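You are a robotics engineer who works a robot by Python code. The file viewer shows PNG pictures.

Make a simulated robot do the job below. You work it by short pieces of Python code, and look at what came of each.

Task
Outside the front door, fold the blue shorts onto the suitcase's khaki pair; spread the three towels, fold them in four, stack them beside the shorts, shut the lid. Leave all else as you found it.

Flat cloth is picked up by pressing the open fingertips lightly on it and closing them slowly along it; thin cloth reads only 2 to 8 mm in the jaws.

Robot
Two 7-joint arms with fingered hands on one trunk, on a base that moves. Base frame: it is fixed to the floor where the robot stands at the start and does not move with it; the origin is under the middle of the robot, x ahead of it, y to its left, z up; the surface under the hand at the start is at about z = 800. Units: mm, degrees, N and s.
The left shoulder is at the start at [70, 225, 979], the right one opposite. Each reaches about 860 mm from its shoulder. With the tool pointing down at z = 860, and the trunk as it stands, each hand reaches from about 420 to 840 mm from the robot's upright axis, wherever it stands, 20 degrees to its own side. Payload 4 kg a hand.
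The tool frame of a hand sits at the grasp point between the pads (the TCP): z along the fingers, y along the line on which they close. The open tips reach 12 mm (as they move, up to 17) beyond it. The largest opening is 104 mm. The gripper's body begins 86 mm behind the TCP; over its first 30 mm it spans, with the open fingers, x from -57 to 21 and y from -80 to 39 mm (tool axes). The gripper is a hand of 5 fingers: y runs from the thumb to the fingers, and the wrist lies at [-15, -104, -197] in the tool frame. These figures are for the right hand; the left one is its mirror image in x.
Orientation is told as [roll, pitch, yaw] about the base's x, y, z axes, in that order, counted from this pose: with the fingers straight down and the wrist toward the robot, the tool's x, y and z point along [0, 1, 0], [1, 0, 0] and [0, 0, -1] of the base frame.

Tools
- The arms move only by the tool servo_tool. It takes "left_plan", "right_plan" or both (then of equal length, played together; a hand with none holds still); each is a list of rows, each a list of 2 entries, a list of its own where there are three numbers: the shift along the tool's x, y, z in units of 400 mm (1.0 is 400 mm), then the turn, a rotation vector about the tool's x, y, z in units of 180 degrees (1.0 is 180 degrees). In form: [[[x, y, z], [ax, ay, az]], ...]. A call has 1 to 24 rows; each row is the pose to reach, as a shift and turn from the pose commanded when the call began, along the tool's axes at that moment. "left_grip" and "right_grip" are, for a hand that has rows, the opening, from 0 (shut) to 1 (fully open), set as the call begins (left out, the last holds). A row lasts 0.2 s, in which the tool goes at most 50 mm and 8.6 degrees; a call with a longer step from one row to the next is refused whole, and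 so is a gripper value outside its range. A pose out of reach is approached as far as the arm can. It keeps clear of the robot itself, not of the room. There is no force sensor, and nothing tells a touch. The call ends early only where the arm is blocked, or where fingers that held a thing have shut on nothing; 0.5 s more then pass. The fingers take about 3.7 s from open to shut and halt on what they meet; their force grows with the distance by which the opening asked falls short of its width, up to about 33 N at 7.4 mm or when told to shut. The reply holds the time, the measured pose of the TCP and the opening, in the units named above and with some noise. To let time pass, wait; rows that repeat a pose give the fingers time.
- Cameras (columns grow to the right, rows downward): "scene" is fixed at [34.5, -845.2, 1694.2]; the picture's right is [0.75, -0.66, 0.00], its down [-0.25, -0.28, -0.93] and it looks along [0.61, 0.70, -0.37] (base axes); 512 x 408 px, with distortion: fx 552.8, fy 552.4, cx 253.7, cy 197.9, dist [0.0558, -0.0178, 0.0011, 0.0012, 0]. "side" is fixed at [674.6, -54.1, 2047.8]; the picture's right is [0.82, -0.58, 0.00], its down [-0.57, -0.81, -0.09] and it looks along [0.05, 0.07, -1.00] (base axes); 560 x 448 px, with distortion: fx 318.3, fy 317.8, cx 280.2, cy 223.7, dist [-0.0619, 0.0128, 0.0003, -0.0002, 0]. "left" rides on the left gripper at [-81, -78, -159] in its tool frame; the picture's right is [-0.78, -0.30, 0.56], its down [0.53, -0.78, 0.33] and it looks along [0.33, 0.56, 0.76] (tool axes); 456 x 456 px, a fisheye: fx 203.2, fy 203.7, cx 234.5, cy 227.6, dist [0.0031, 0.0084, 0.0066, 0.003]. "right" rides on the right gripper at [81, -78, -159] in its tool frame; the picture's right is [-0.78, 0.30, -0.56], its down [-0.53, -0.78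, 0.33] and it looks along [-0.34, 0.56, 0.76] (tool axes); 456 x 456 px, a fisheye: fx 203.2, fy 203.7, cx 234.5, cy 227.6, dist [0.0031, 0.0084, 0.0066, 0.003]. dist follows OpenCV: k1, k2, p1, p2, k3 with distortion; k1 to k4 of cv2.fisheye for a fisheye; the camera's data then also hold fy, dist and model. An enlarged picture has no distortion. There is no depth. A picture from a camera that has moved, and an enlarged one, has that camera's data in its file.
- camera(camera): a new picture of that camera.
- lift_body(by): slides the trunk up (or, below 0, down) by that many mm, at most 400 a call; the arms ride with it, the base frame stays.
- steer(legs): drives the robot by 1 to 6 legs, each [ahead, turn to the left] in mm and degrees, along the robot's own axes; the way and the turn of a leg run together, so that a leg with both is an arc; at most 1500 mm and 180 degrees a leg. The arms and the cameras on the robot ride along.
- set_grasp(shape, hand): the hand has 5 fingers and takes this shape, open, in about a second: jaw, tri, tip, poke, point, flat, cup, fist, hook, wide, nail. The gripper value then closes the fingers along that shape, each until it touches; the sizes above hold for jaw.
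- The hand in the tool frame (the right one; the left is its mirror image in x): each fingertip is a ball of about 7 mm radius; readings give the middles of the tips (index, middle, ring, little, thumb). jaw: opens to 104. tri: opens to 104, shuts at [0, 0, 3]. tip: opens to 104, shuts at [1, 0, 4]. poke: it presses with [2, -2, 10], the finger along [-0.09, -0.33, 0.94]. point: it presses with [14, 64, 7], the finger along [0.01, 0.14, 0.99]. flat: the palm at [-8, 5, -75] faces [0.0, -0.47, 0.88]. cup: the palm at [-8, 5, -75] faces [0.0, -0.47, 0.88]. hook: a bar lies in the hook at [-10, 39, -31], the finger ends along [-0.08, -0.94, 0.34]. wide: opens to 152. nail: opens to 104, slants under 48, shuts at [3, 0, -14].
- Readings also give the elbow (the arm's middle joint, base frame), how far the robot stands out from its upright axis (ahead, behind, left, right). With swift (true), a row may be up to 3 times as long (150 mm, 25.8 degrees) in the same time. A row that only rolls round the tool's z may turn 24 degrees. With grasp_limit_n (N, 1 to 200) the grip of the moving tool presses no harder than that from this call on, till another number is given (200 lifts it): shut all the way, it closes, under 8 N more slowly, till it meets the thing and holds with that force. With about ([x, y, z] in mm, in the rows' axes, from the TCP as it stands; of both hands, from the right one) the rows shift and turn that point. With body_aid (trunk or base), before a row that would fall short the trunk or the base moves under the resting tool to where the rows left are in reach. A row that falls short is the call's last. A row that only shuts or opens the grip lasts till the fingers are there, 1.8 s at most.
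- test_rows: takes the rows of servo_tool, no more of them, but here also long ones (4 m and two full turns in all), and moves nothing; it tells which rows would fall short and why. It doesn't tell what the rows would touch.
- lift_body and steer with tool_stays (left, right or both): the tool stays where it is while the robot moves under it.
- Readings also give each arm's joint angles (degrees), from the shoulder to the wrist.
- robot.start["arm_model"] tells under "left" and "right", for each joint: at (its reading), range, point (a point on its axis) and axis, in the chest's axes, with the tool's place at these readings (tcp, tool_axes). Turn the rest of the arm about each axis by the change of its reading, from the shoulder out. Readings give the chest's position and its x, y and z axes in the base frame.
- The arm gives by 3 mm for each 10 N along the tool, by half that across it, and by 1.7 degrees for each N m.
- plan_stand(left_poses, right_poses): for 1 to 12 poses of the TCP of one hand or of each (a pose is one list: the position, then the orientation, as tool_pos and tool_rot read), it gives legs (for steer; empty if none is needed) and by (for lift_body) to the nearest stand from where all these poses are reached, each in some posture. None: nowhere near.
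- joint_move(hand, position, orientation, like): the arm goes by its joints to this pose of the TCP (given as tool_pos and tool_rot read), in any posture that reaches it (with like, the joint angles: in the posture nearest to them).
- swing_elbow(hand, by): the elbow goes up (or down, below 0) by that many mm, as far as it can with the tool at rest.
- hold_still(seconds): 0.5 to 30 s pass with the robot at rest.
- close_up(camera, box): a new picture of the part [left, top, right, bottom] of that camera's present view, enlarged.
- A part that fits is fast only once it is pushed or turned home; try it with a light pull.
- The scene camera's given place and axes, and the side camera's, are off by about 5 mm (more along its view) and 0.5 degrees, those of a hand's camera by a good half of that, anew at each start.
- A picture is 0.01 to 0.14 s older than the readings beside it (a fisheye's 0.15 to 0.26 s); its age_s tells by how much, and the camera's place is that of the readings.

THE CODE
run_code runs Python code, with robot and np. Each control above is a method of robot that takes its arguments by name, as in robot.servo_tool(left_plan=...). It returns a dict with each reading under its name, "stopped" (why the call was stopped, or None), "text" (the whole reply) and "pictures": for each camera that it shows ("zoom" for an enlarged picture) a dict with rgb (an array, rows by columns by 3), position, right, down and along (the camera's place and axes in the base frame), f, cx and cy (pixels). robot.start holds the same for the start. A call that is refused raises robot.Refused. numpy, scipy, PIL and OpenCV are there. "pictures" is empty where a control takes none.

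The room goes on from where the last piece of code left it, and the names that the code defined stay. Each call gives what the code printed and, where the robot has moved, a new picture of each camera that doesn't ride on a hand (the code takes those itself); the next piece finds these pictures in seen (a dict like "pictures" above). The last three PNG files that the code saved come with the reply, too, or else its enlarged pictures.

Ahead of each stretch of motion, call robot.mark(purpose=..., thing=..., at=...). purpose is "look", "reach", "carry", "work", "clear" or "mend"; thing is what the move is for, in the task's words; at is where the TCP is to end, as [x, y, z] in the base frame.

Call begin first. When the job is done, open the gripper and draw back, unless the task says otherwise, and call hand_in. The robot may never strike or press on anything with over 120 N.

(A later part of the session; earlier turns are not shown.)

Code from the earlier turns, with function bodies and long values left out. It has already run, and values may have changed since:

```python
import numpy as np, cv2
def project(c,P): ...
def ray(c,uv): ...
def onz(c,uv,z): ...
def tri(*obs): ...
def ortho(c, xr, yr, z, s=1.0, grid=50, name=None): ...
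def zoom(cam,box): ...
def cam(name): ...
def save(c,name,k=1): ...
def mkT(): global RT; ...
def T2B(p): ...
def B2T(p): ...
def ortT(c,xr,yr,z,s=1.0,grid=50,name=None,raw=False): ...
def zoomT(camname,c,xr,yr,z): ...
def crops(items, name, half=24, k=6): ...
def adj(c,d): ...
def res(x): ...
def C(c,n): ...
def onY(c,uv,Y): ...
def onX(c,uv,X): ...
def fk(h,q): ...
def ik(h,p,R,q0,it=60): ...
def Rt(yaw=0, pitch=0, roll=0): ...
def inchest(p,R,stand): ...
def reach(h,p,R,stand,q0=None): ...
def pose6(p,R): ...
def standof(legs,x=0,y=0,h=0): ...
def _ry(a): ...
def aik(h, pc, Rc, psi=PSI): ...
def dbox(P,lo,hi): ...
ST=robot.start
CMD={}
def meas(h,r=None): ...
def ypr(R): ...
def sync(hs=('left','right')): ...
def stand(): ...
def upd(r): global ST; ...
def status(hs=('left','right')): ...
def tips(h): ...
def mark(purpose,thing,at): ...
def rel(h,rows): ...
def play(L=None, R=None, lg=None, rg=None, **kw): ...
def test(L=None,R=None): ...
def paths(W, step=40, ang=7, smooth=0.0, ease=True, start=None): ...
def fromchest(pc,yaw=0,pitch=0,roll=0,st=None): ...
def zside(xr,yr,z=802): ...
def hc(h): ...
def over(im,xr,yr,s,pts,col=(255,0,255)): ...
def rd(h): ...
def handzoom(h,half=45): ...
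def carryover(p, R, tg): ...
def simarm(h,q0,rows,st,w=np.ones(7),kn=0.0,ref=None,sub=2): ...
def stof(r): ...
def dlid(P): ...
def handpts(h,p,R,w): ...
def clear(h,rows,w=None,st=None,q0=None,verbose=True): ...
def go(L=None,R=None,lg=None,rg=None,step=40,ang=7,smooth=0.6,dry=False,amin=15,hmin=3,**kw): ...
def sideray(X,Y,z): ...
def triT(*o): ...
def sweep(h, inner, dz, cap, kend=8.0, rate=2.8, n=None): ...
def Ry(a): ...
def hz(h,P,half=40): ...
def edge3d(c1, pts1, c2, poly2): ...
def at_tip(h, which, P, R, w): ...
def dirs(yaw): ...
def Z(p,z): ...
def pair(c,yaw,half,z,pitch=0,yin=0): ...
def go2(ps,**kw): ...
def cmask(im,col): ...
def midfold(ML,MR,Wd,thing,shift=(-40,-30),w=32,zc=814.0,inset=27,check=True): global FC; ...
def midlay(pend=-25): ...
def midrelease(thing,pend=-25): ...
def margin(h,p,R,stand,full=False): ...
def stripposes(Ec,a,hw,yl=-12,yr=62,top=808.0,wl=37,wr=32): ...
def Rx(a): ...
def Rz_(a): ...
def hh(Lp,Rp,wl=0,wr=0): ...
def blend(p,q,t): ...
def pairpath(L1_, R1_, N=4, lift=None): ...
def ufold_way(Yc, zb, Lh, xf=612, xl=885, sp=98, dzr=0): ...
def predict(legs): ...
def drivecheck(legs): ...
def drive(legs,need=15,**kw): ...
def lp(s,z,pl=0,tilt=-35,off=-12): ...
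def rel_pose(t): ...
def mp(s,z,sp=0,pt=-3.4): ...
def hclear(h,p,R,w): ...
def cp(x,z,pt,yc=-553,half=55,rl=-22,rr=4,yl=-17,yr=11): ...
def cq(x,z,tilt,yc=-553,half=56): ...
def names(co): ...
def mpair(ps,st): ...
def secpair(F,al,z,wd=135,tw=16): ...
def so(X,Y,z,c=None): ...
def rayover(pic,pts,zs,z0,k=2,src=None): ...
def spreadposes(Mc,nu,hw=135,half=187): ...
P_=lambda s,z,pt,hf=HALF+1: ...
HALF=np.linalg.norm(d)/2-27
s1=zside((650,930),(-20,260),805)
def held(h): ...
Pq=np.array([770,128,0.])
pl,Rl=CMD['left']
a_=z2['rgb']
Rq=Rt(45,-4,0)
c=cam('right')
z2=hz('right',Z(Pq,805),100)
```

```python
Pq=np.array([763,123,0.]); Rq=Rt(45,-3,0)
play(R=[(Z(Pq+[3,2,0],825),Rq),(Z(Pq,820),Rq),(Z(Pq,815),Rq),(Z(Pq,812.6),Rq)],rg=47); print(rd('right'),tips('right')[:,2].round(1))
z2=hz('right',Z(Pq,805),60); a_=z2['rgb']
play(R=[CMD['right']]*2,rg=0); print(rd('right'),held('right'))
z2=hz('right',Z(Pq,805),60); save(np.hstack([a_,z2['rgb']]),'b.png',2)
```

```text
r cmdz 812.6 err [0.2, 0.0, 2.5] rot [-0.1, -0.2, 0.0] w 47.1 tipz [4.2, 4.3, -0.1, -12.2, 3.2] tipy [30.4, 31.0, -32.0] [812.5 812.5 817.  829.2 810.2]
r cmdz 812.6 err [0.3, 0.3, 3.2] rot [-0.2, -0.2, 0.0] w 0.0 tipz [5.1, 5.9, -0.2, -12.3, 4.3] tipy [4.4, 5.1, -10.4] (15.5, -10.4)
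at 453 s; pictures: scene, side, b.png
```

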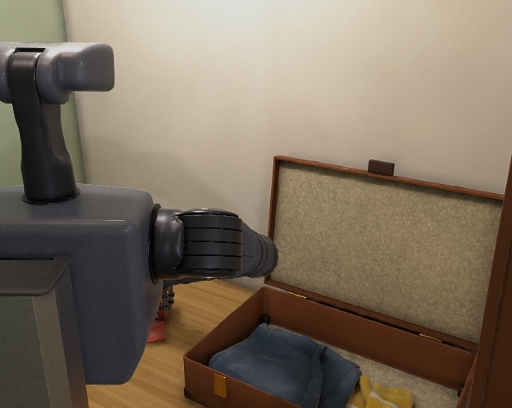

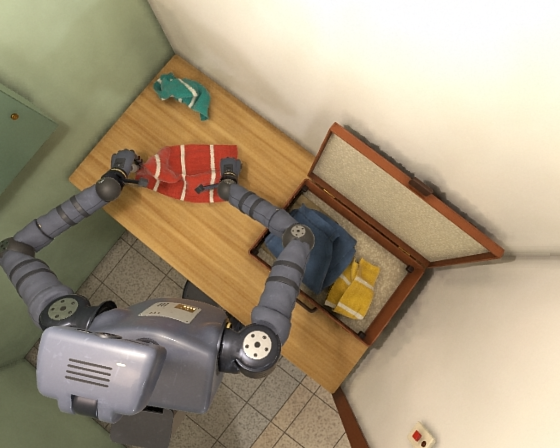

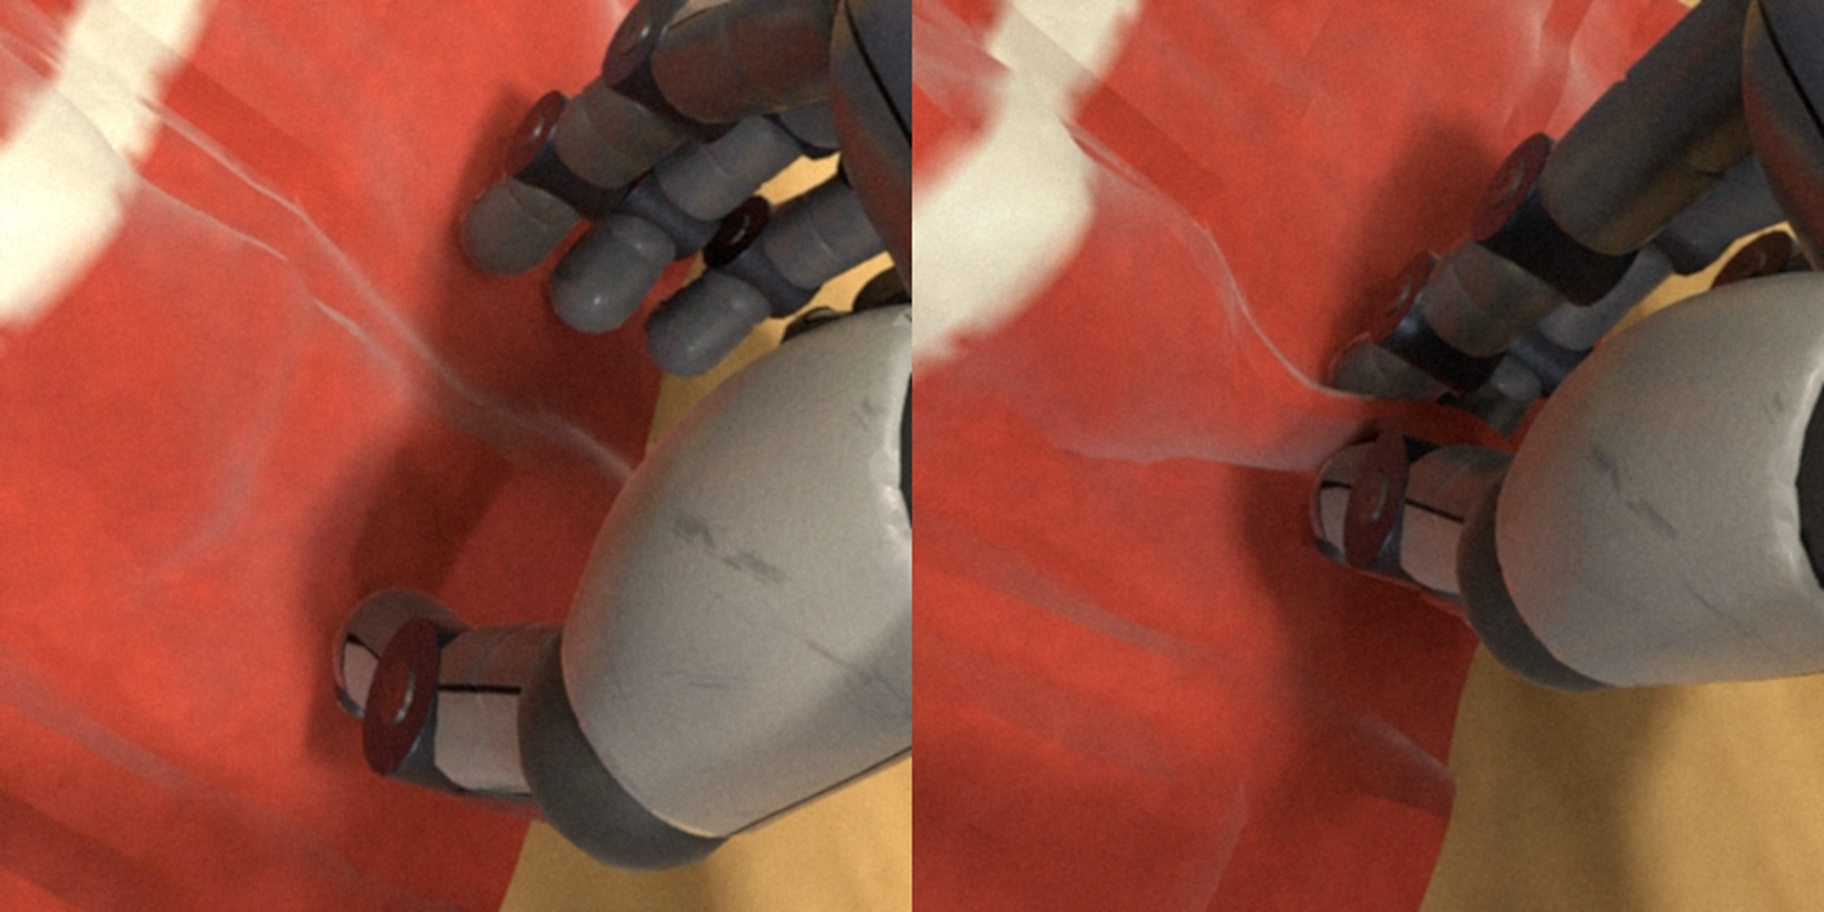

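```python
mark('work','red towel',(787,126,826))
cc=np.array([690,228,0.]); H2=HALF+4
a1=pair(cc,41,H2,985,-8)
pl,Rl=CMD['left']
go(L=[(pl+[0,0,4],Rl),(Z((pl+a1[0][0])/2,955),Rl),a1[0]],R=[(Z(Pq,828),Rq),(Z((Pq+a1[1][0])/2,900),Rt(43,-5)),(a1[1][0]-[0,0,5],a1[1][1])],step=[7,18,22])
print(held('left'),held('right'))
drive([[0,11]]); status()
L=cam('left'); Rr=cam('right'); save(np.hstack([L['rgb'],Rr['rgb']]),'c.png',2)
```

```text
left arm clearance (117, 'box', 11) hand (131, 'box', 11) joint margin 30 j 4 end elbow [152.0, 361.0, 1195.0]
right arm clearance (102, 'cleft', 0) hand (38, 'table', 0) joint margin 39 j 2 end elbow [745.0, -321.0, 1211.0]
(15.0, -9.2) (15.9, -10.4)
drive ends [251.0, -179.0, 42.0, 1298.0] clearance {'left': (94, 0, np.float64(1.0)), 'right': (155, 0, np.float64(0.1))}
t 457.1 stand [250.1, -178.4, 42.1, 1297.9]
  left [451.5, 422.6, 985.2] [52.0, -8.1, -0.1] err [0.0, 0.0, 0.0] w 0.0 elbow [50.0, 331.0, 1194.0] q [46, 64, -62, 114, 28, -64, 67]
  right [754.4, 186.6, 981.6] [51.9, -8.0, 0.0] err [0.0, 0.0, 0.0] w 0.0 elbow [763.0, -224.0, 1209.0] q [72, 31, -90, 96, 32, -61, 70]
at 457 s; pictures: scene, side, c.png
```

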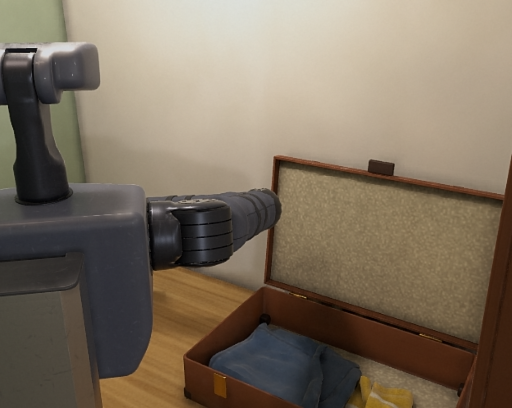

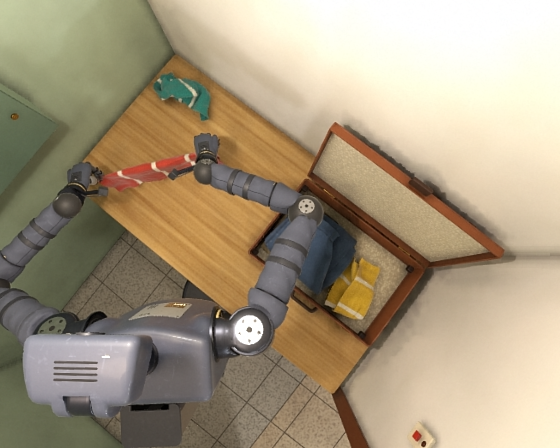

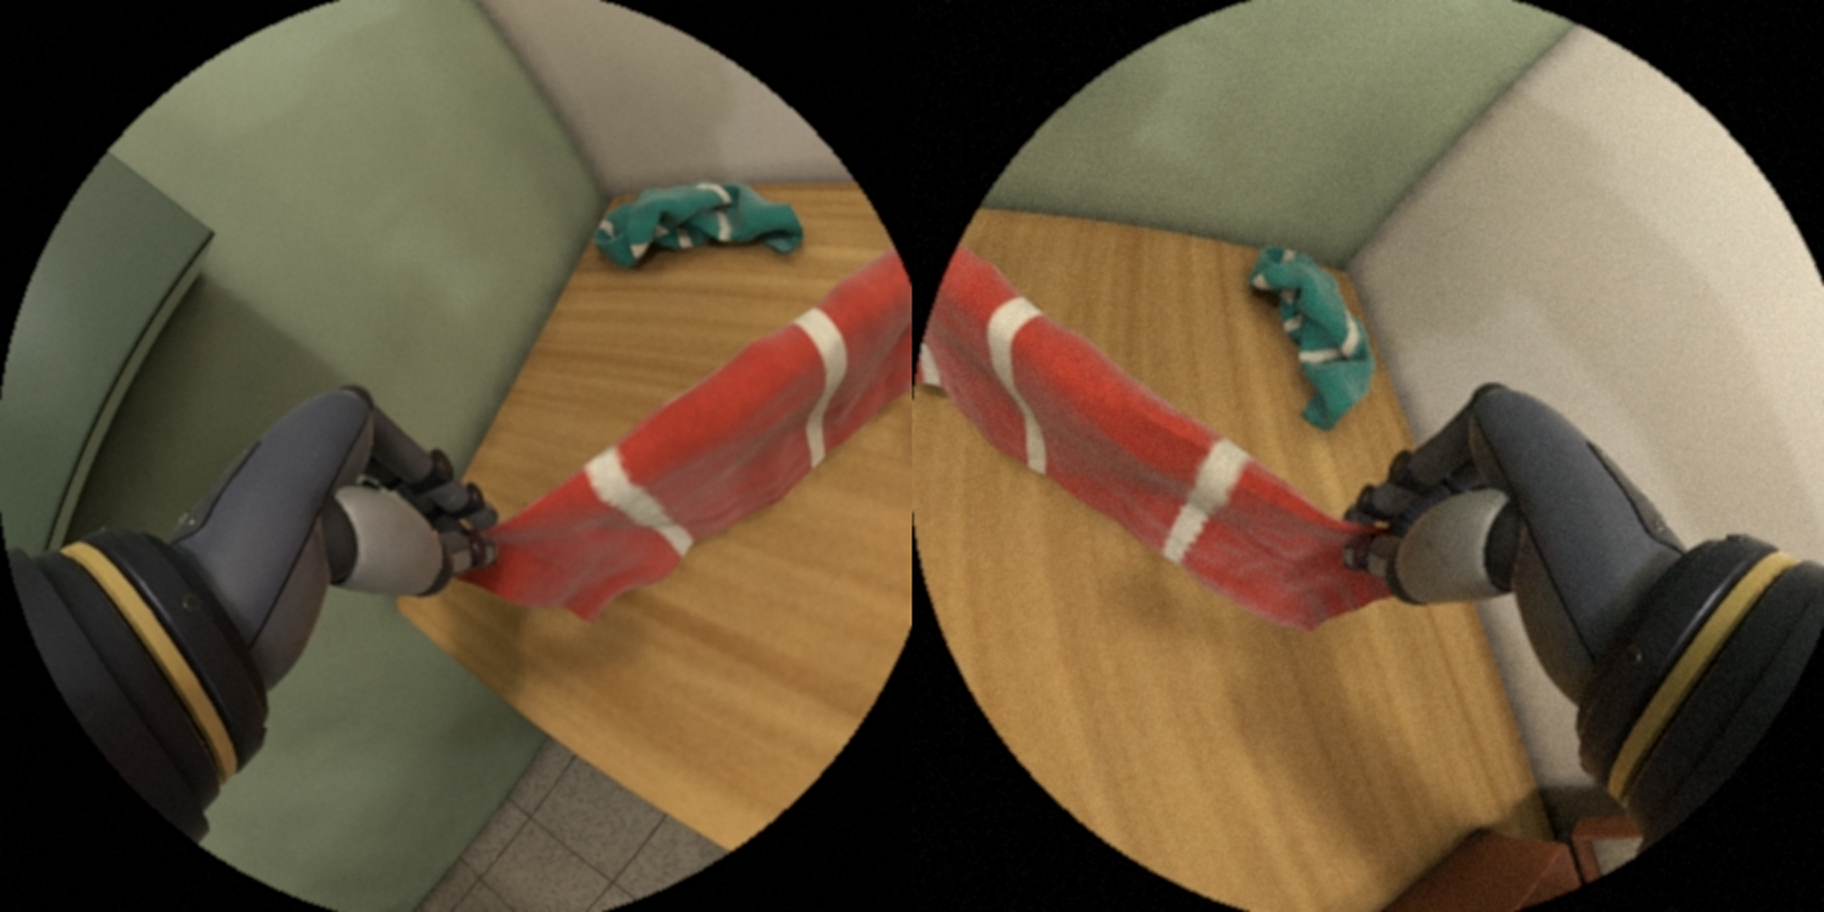

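```python
NU=77; n,e=dirs(NU); F1=np.array([592,140,0.]); H2=195
def Q_(s,z,pt,hf=H2,tw=-4):
    (a,A),(b,B)=pair(F1+s*n,NU,hf,z,pt); return (a,Rz_(tw)@A),(b-[0,0,5*min(1,(z-826)/60)],Rz_(tw)@B)
Lw,Rw=pairpath(*Q_(182,975,-12),N=4)
go(L=Lw,R=Rw,step=20); status()
upd(robot.hold_still(seconds=0.5))
L=cam('left'); Rr=cam('right'); save(np.hstack([L['rgb'],Rr['rgb']]),'c.png',2)
s1=zside((380,900),(150,450),900); save(s1,'a.png',2)
path=[Q_(178,945,-14),Q_(150,922,-16),Q_(85,880,-18),Q_(16,827,-20,H2-1)]
go2(path,step=16,ang=5,dry=True)
```

```text
left arm clearance (147, 'box', 0) hand (98, 'box', 0) joint margin 21 j 6 end elbow [91.0, 322.0, 1146.0]
right arm clearance (156, 'lid', 0) hand (142, 'wallB', 6) joint margin 43 j 2 end elbow [745.0, -163.0, 1223.0]
t 460.7 stand [250.9, -179.0, 42.1, 1298.7]
  left [444.6, 360.1, 975.1] [73.0, -12.4, 0.0] err [1.6, -1.1, 0.1] w 0.0 elbow [92.0, 320.0, 1143.0] q [41, 53, -64, 123, 9, -94, 91]
  right [821.2, 273.3, 969.8] [73.1, -11.8, -0.1] err [-1.8, -0.1, -0.2] w 0.0 elbow [745.0, -164.0, 1222.0] q [76, 20, -95, 61, 65, -28, 24]
left arm clearance (122, 'table', 15) hand (39, 'table', 15) joint margin 11 j 6 end elbow [105.0, 234.0, 1039.0]
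right arm clearance (42, 'cleft', 15) hand (39, 'table', 15) joint margin 43 j 2 end elbow [715.0, -334.0, 1099.0]
ok 16 rows
at 462 s; pictures: scene, side, c.png, a.png
```

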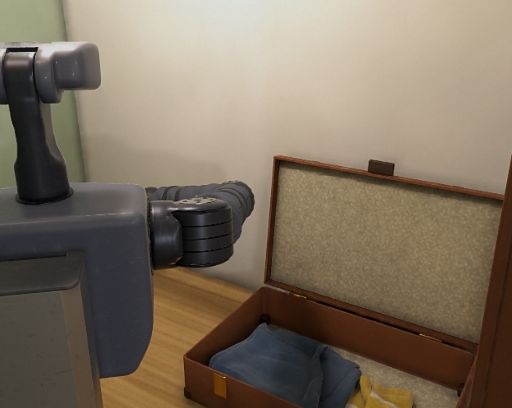

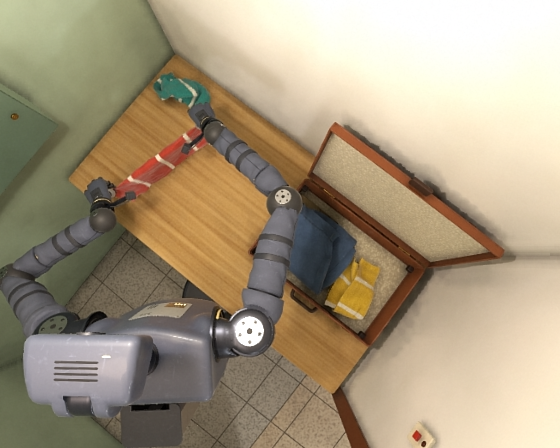

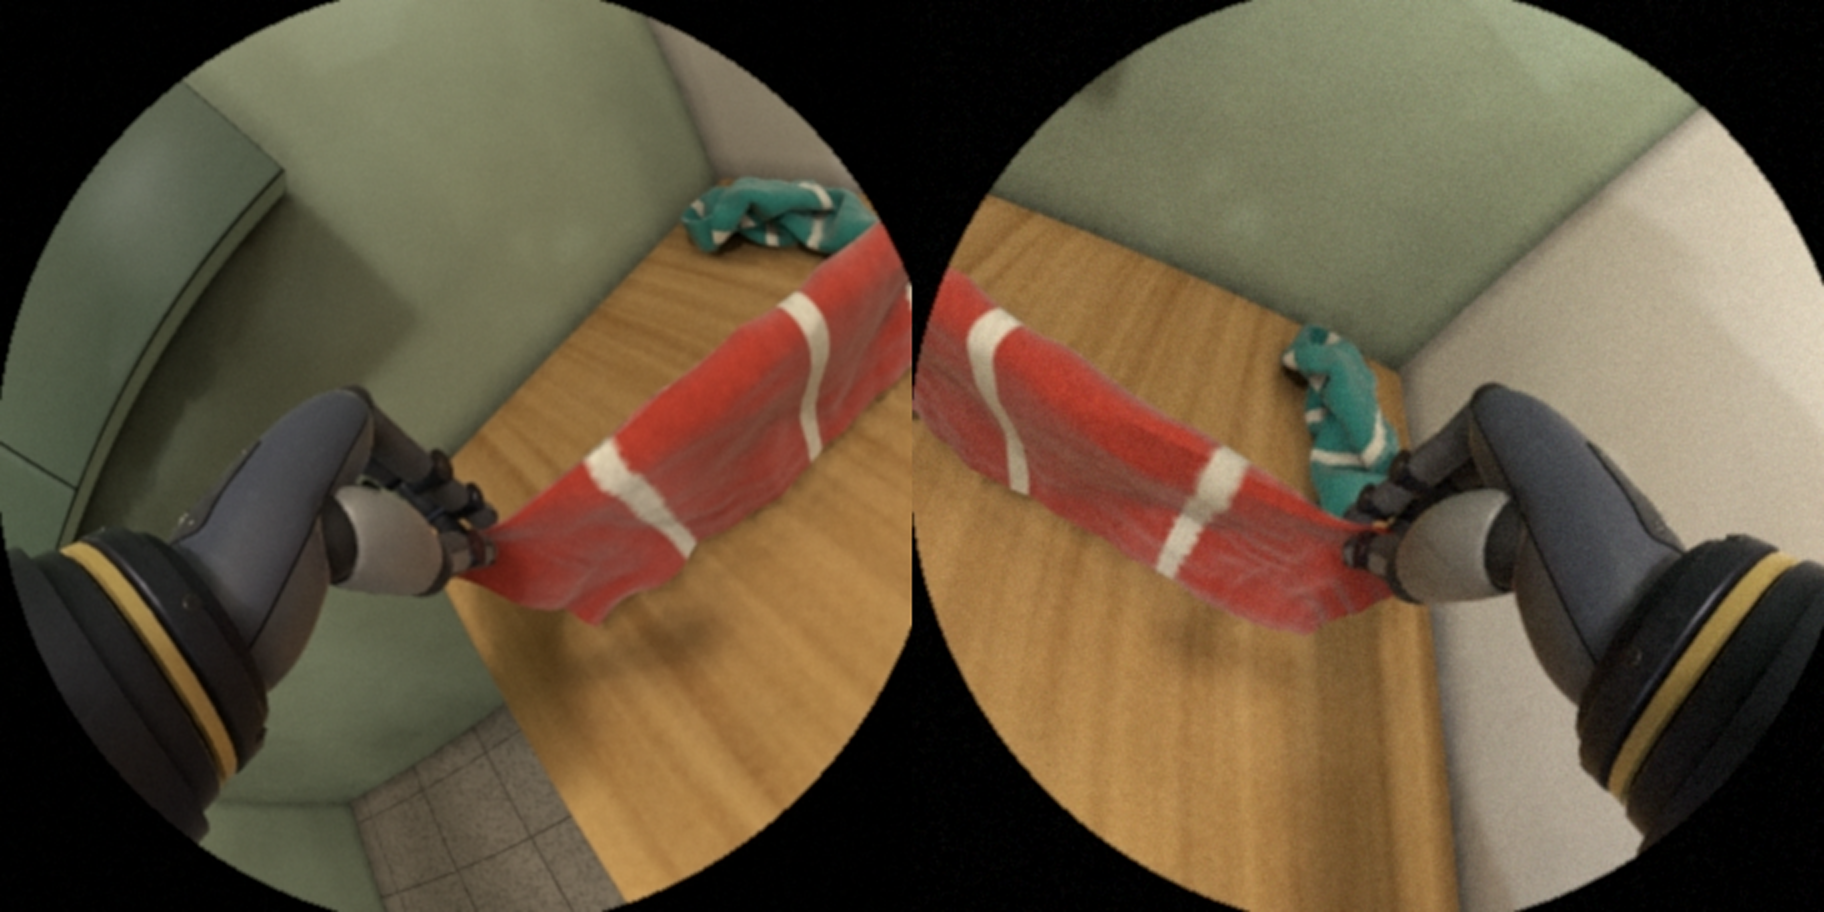

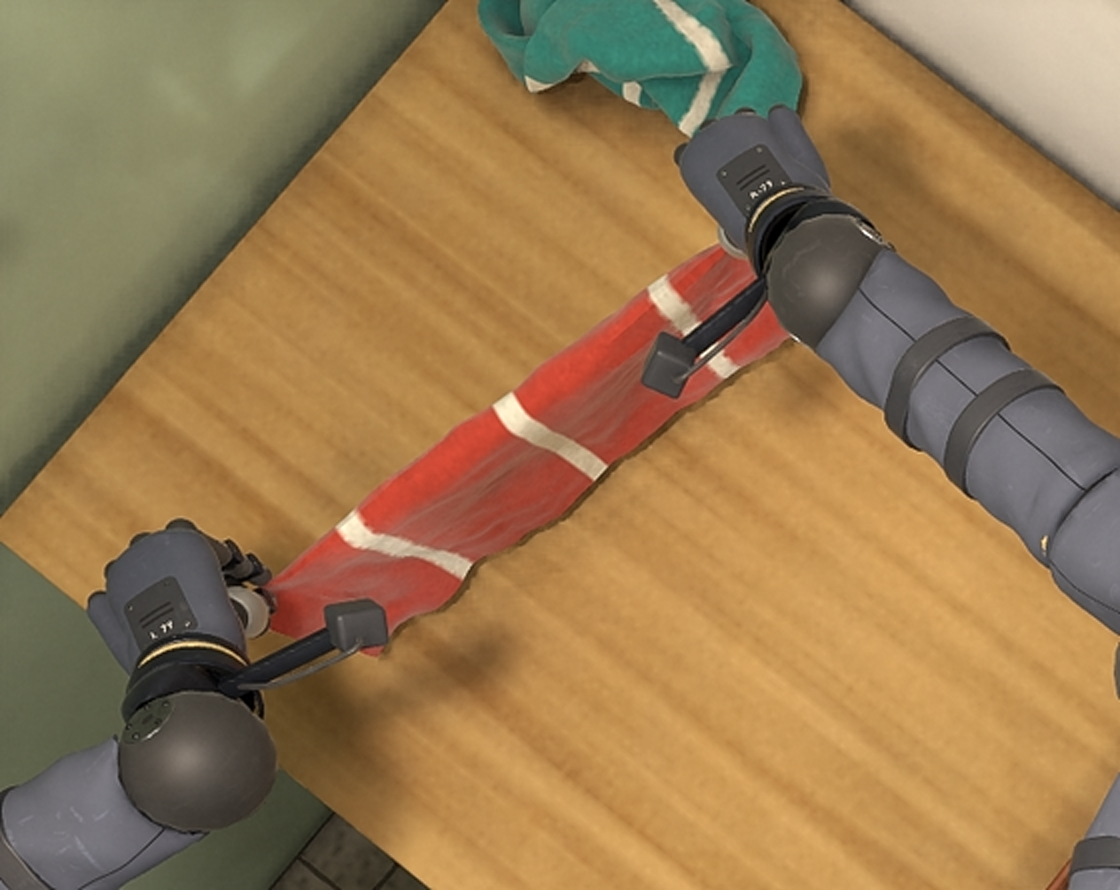

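```python
status()
print(held('left'), held('right'))
```

```text
t 461.2 stand [251.0, -178.9, 42.1, 1298.7]
  left [444.3, 359.8, 975.0] [73.0, -12.4, 0.0] err [1.3, -1.4, 0.0] w 0.0 elbow [92.0, 320.0, 1143.0] q [41, 53, -64, 123, 9, -94, 91]
  right [821.2, 273.6, 969.7] [73.0, -11.9, -0.1] err [-1.7, 0.2, -0.3] w 0.0 elbow [745.0, -164.0, 1221.0] q [76, 20, -95, 61, 64, -28, 24]
(14.4, -8.6) (15.2, -9.2)
at 462 s; pictures: none, as the robot has not moved
```

```python
mark('work','red towel',path[-1][1][0])
go2(path,step=16,ang=5)
print(rd('left')); print(rd('right')); print(held('left'),held('right'))
```

```text
left arm clearance (122, 'table', 15) hand (39, 'table', 15) joint margin 11 j 6 end elbow [105.0, 234.0, 1039.0]
right arm clearance (42, 'cleft', 15) hand (39, 'table', 15) joint margin 43 j 2 end elbow [715.0, -334.0, 1099.0]
l cmdz 827.0 err [1.2, -0.4, 0.6] rot [-0.1, -0.1, -0.2] w 0.0 tipz [4.4, 3.9, -0.2, -12.5, 4.0] tipy [5.8, 5.3, -8.6]
r cmdz 826.9 err [-0.8, 0.1, -0.3] rot [0.0, 0.3, -0.3] w 0.0 tipz [4.8, 5.8, -0.2, -12.3, 4.4] tipy [6.3, 4.3, -8.3]
(14.4, -8.6) (14.6, -8.3)
at 465 s; pictures: scene, side
```

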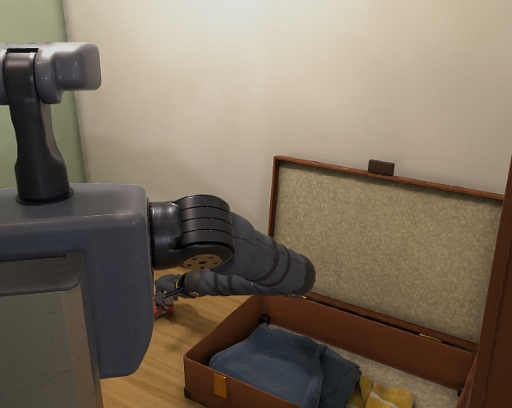

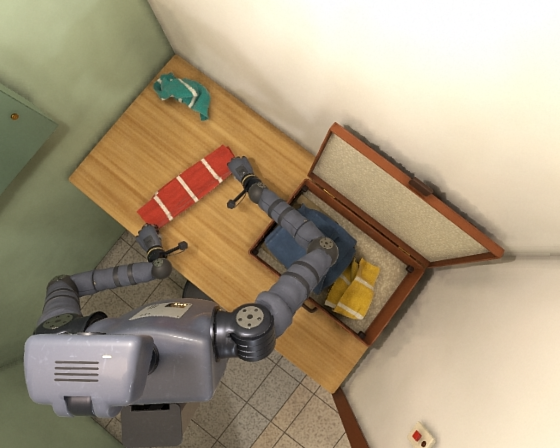

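```python
zside((330,900),(50,450),815)
```

```text
at 465 s; pictures: 881_zoom.png
```

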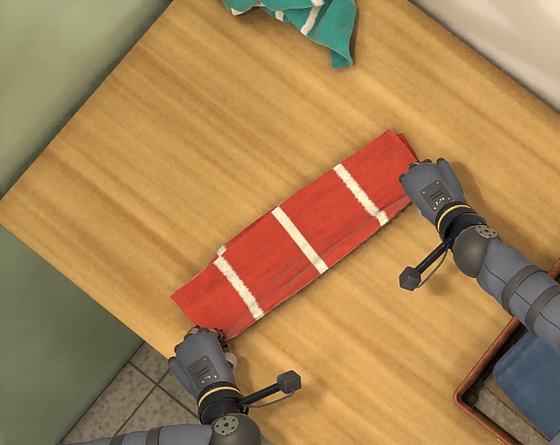

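```python
c=zside((330,900),(50,450),815)
ortT(c,(330,900),(30,450),815,s=1.6,name='a.png')
save(cam('left'),'l.png',2); save(cam('right'),'r.png',2)
```

```text
at 465 s; pictures: a.png, l.png, r.png
```

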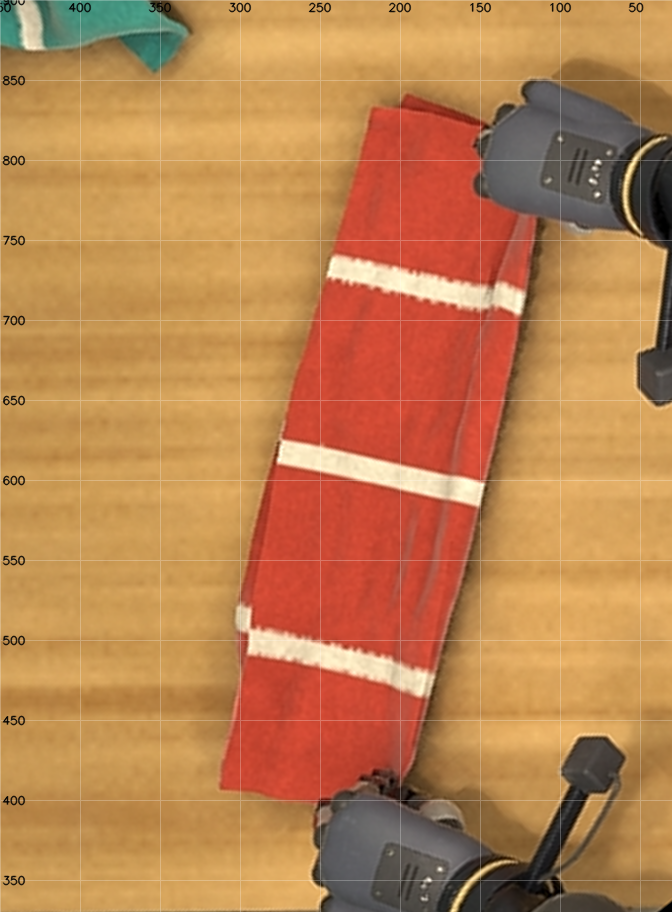

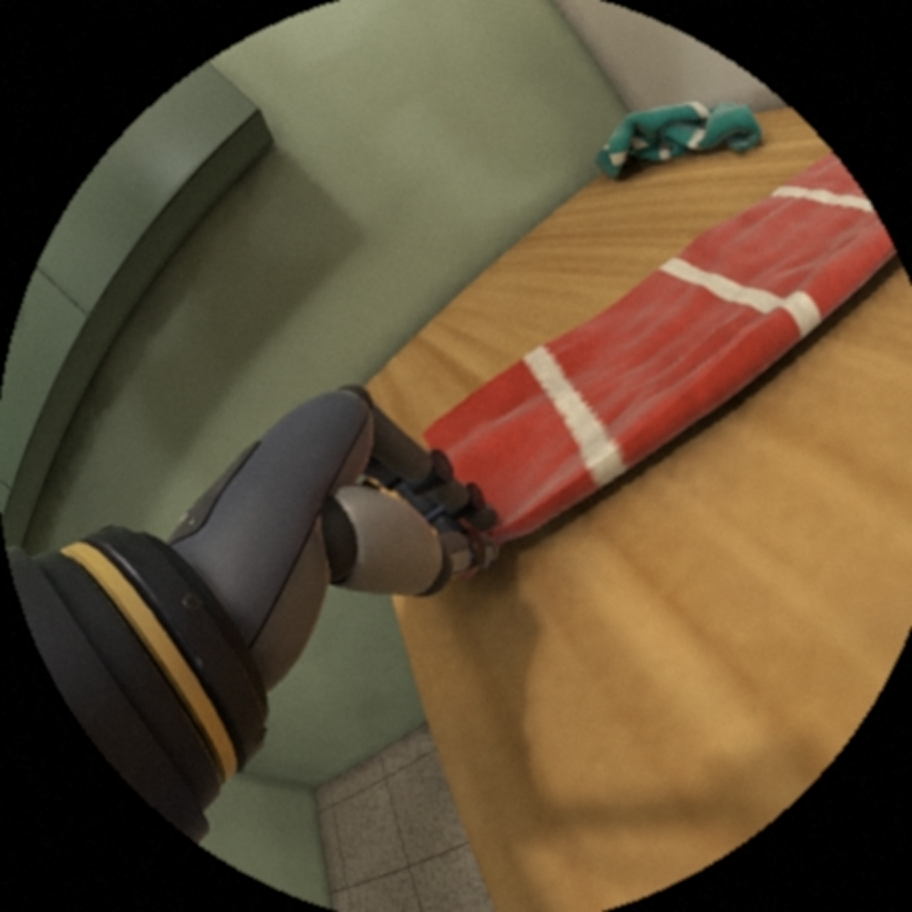

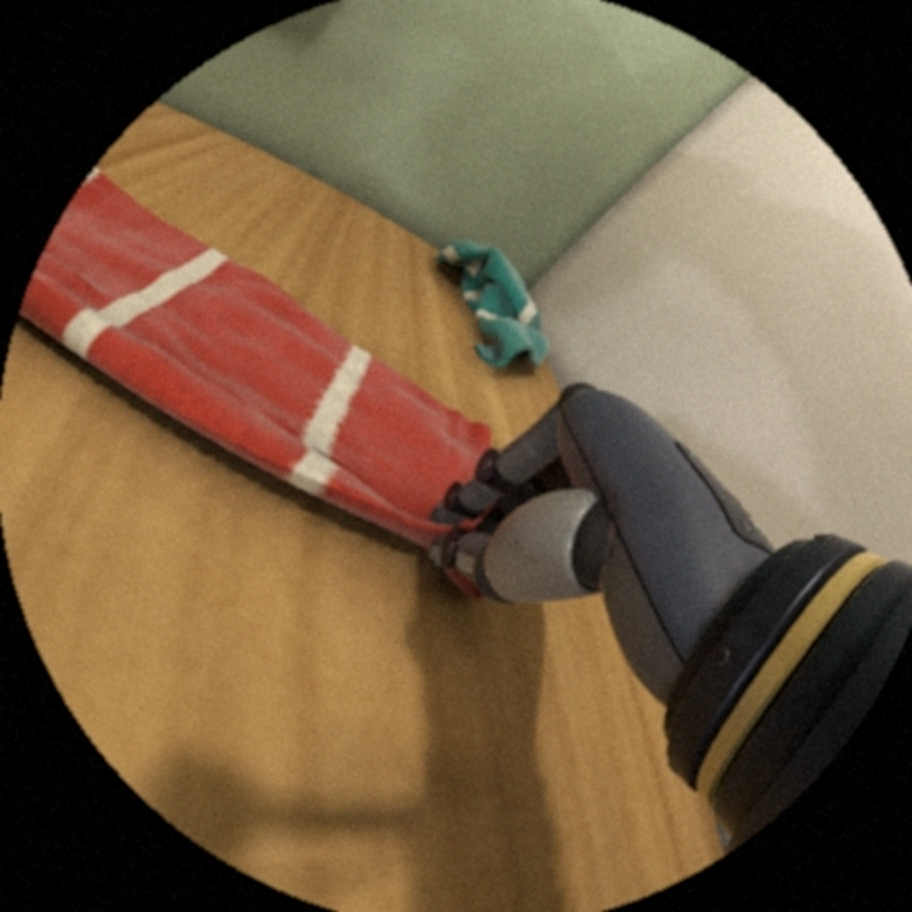

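```python
go2([Q_(-7,826,-22,H2-1)],step=8,ang=5)
print(held('left'),held('right'))
c=zside((330,900),(30,450),815)
ortT(c,(330,900),(30,450),815,s=1.6,name='a.png')
save(cam('left'),'l.png',2); save(cam('right'),'r.png',2)
```

```text
left arm clearance (115, 'table', 3) hand (37, 'table', 3) joint margin 7 j 6 end elbow [111.0, 222.0, 1029.0]
right arm clearance (24, 'cleft', 3) hand (37, 'table', 3) joint margin 57 j 4 end elbow [704.0, -361.0, 1091.0]
(14.4, -8.6) (14.6, -8.3)
at 467 s; pictures: scene, side, a.png, l.png, r.png
```

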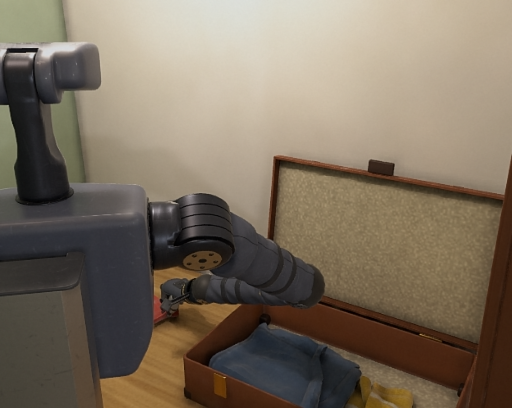

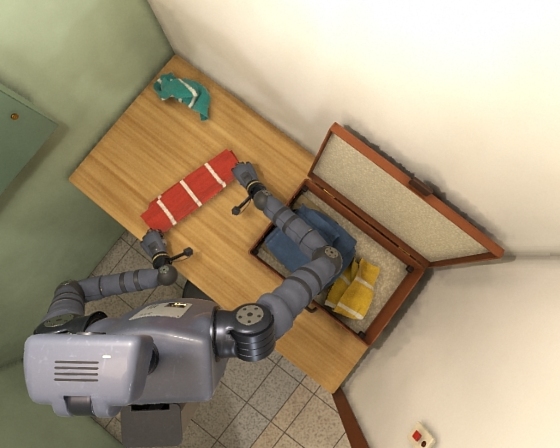

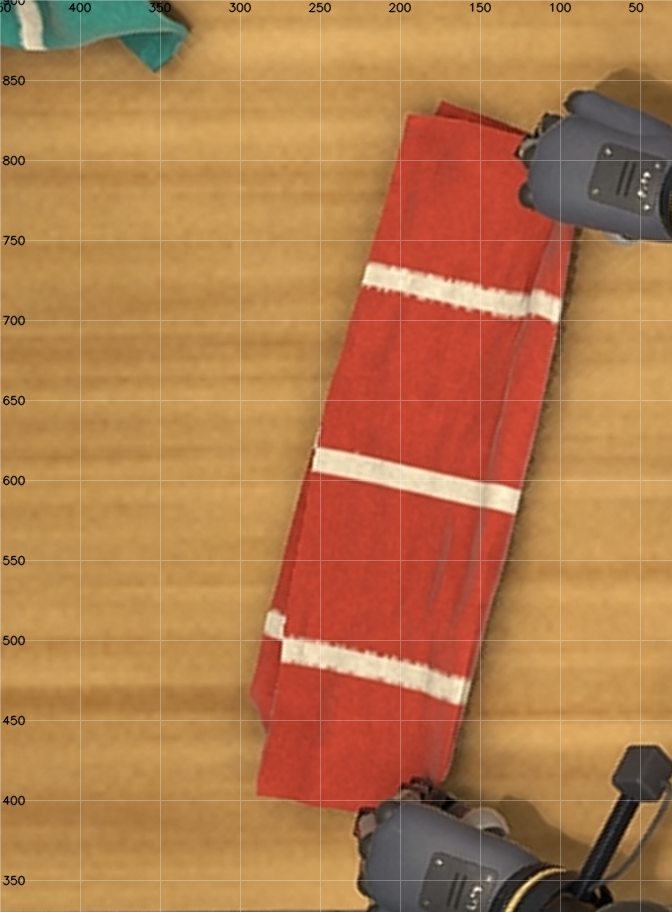

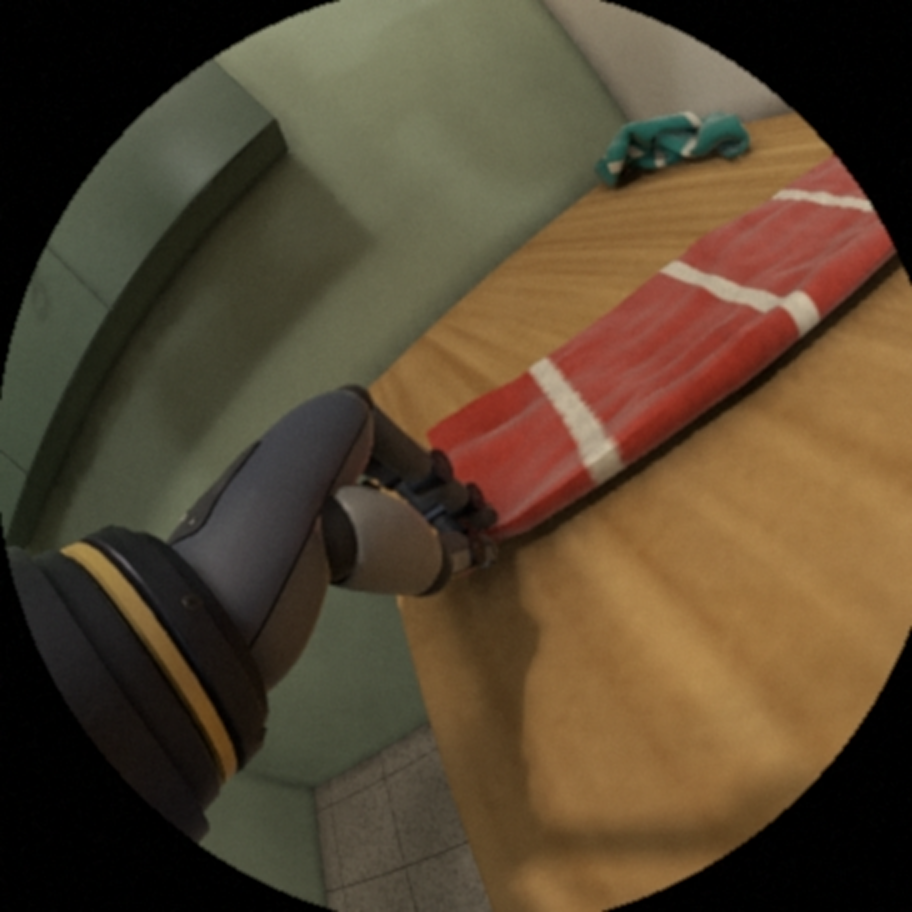

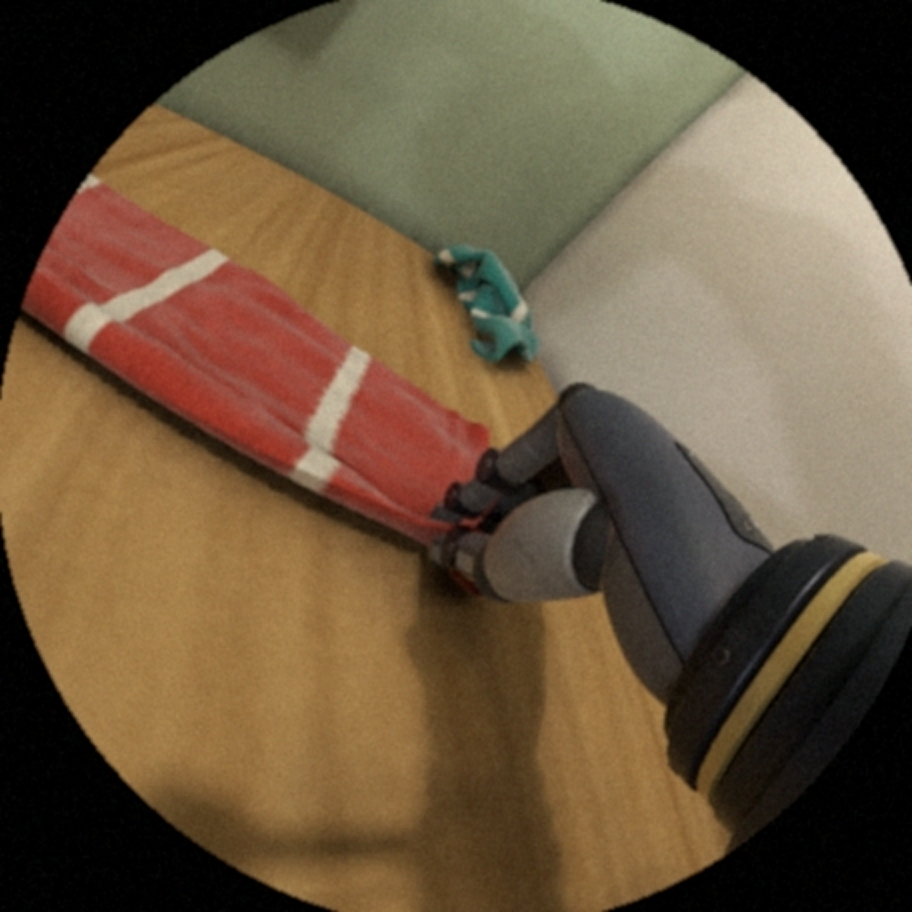

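```python
a=zside((390,560),(190,330),815); b=zside((680,860),(100,250),815)
save(a,'a.png',1.5); save(b,'b.png',1.5)
z1=hz('left',np.array([450,270,815.]),45); z2=hz('right',np.array([770,205,815.]),45)
im=np.hstack([z1['rgb'],z2['rgb']]); save(im,'c.png',1.3)
```

```text
at 467 s; pictures: a.png, b.png, c.png
```

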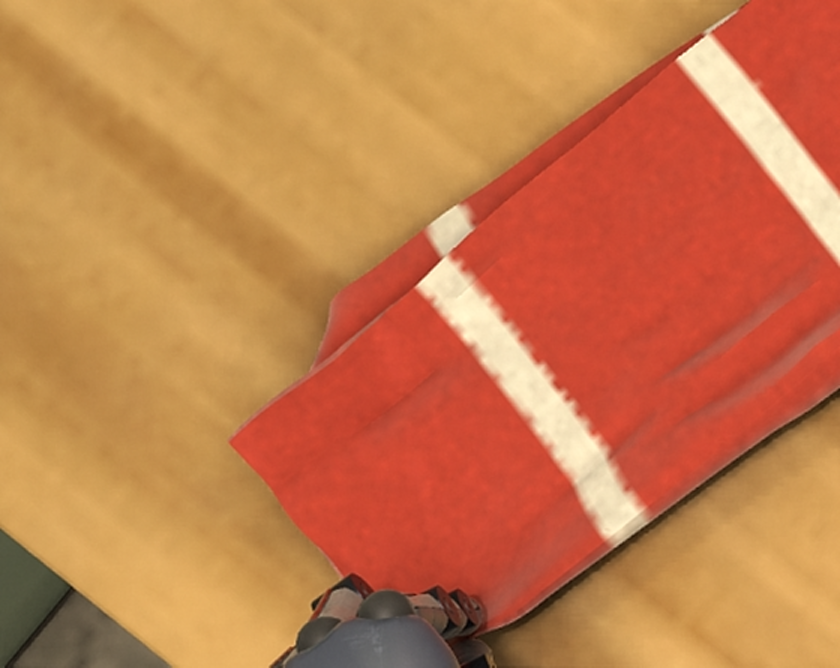

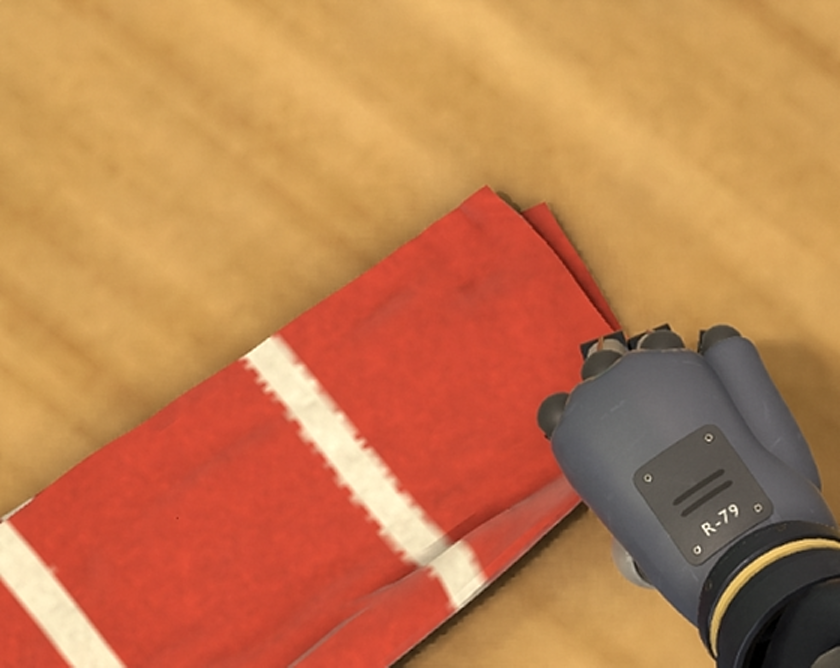

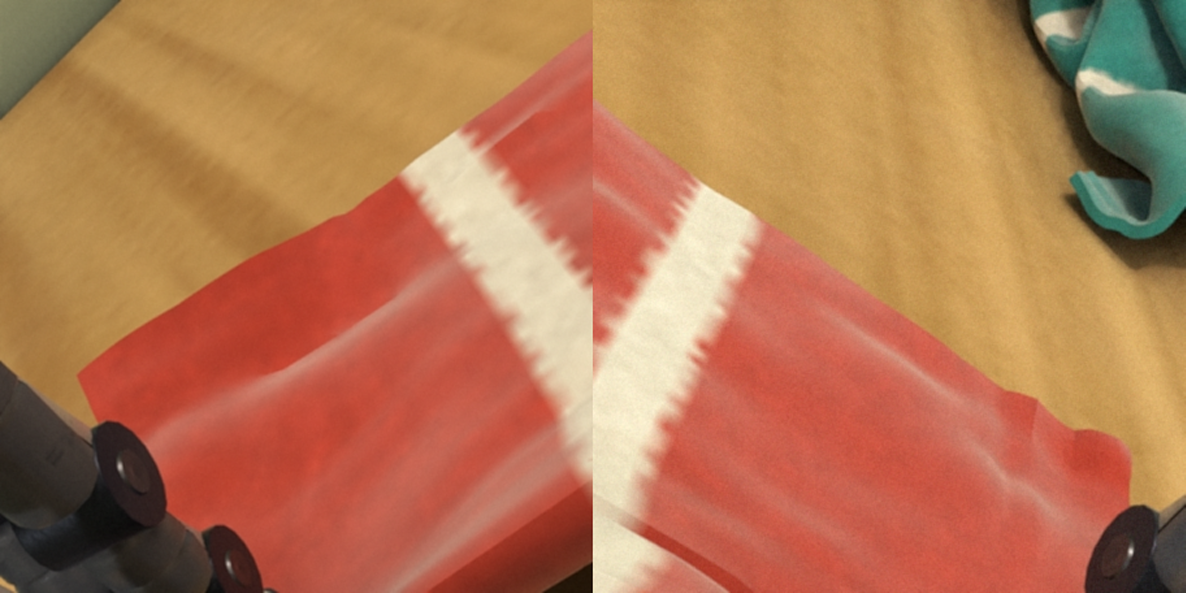

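```python
def Q2(sl,zl,pl,sr,zr,pr,D=388):
    d=np.sqrt(D*D-(sl-sr)**2-(zl-zr)**2); roll=np.degrees(np.arctan2(zl-zr,d))
    b=Z(F1+sr*n+(H2-1)*e,zr); a=Z(F1+sl*n+(H2-1-d)*e,zl)
    return (a,Rz_(-4)@Rt(NU,pl)),(b,Rz_(-4)@Rt(NU,pr))
print(np.shape(F1),np.shape(n))
up=[Q2(30,885,-24,12,843,-21),Q2(100,962,-32,50,872,-20)]
dn=[Q2(62,918,-40,36,862,-20),Q2(25,872,-34,20,846,-20),Q2(0,828,-24,2,826,-20)]
go2(up+dn,step=18,ang=5,dry=True)
```

```text
(3,) (3,)
left arm clearance (111, 'table', 20) hand (38, 'table', 20) joint margin 2 j 6 end elbow [103.0, 215.0, 1025.0]
right arm clearance (27, 'cleft', 0) hand (38, 'table', 20) joint margin 57 j 4 end elbow [713.0, -348.0, 1098.0]
ok 21 rows
at 467 s; pictures: scene, side
```

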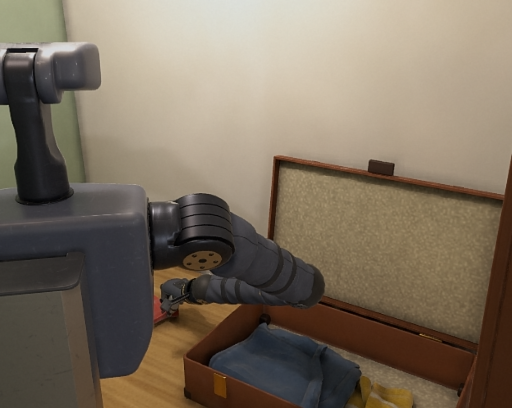

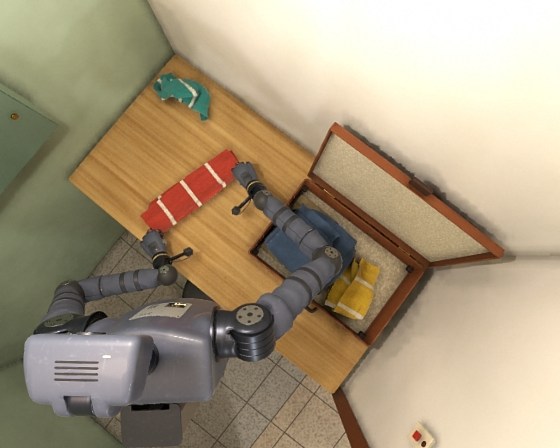

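```python
up=[Q2(30,885,-24,8,846,-21),Q2(105,962,-32,42,878,-20)]
mark('mend','red towel',up[-1][0][0])
go2(up,step=20,ang=5)
print(held('left'),held('right'))
c=zside((330,900),(30,450),815)
save(c,'a.png',1.6)
save(cam('left'),'l.png',2); save(cam('right'),'r.png',2)
```

```text
left arm clearance (122, 'table', 0) hand (45, 'table', 0) joint margin 5 j 6 end elbow [113.0, 278.0, 1077.0]
right arm clearance (28, 'cleft', 0) hand (40, 'table', 0) joint margin 55 j 4 end elbow [735.0, -319.0, 1126.0]
(14.4, -8.6) (14.6, -8.3)
at 470 s; pictures: scene, side, a.png, l.png, r.png
```

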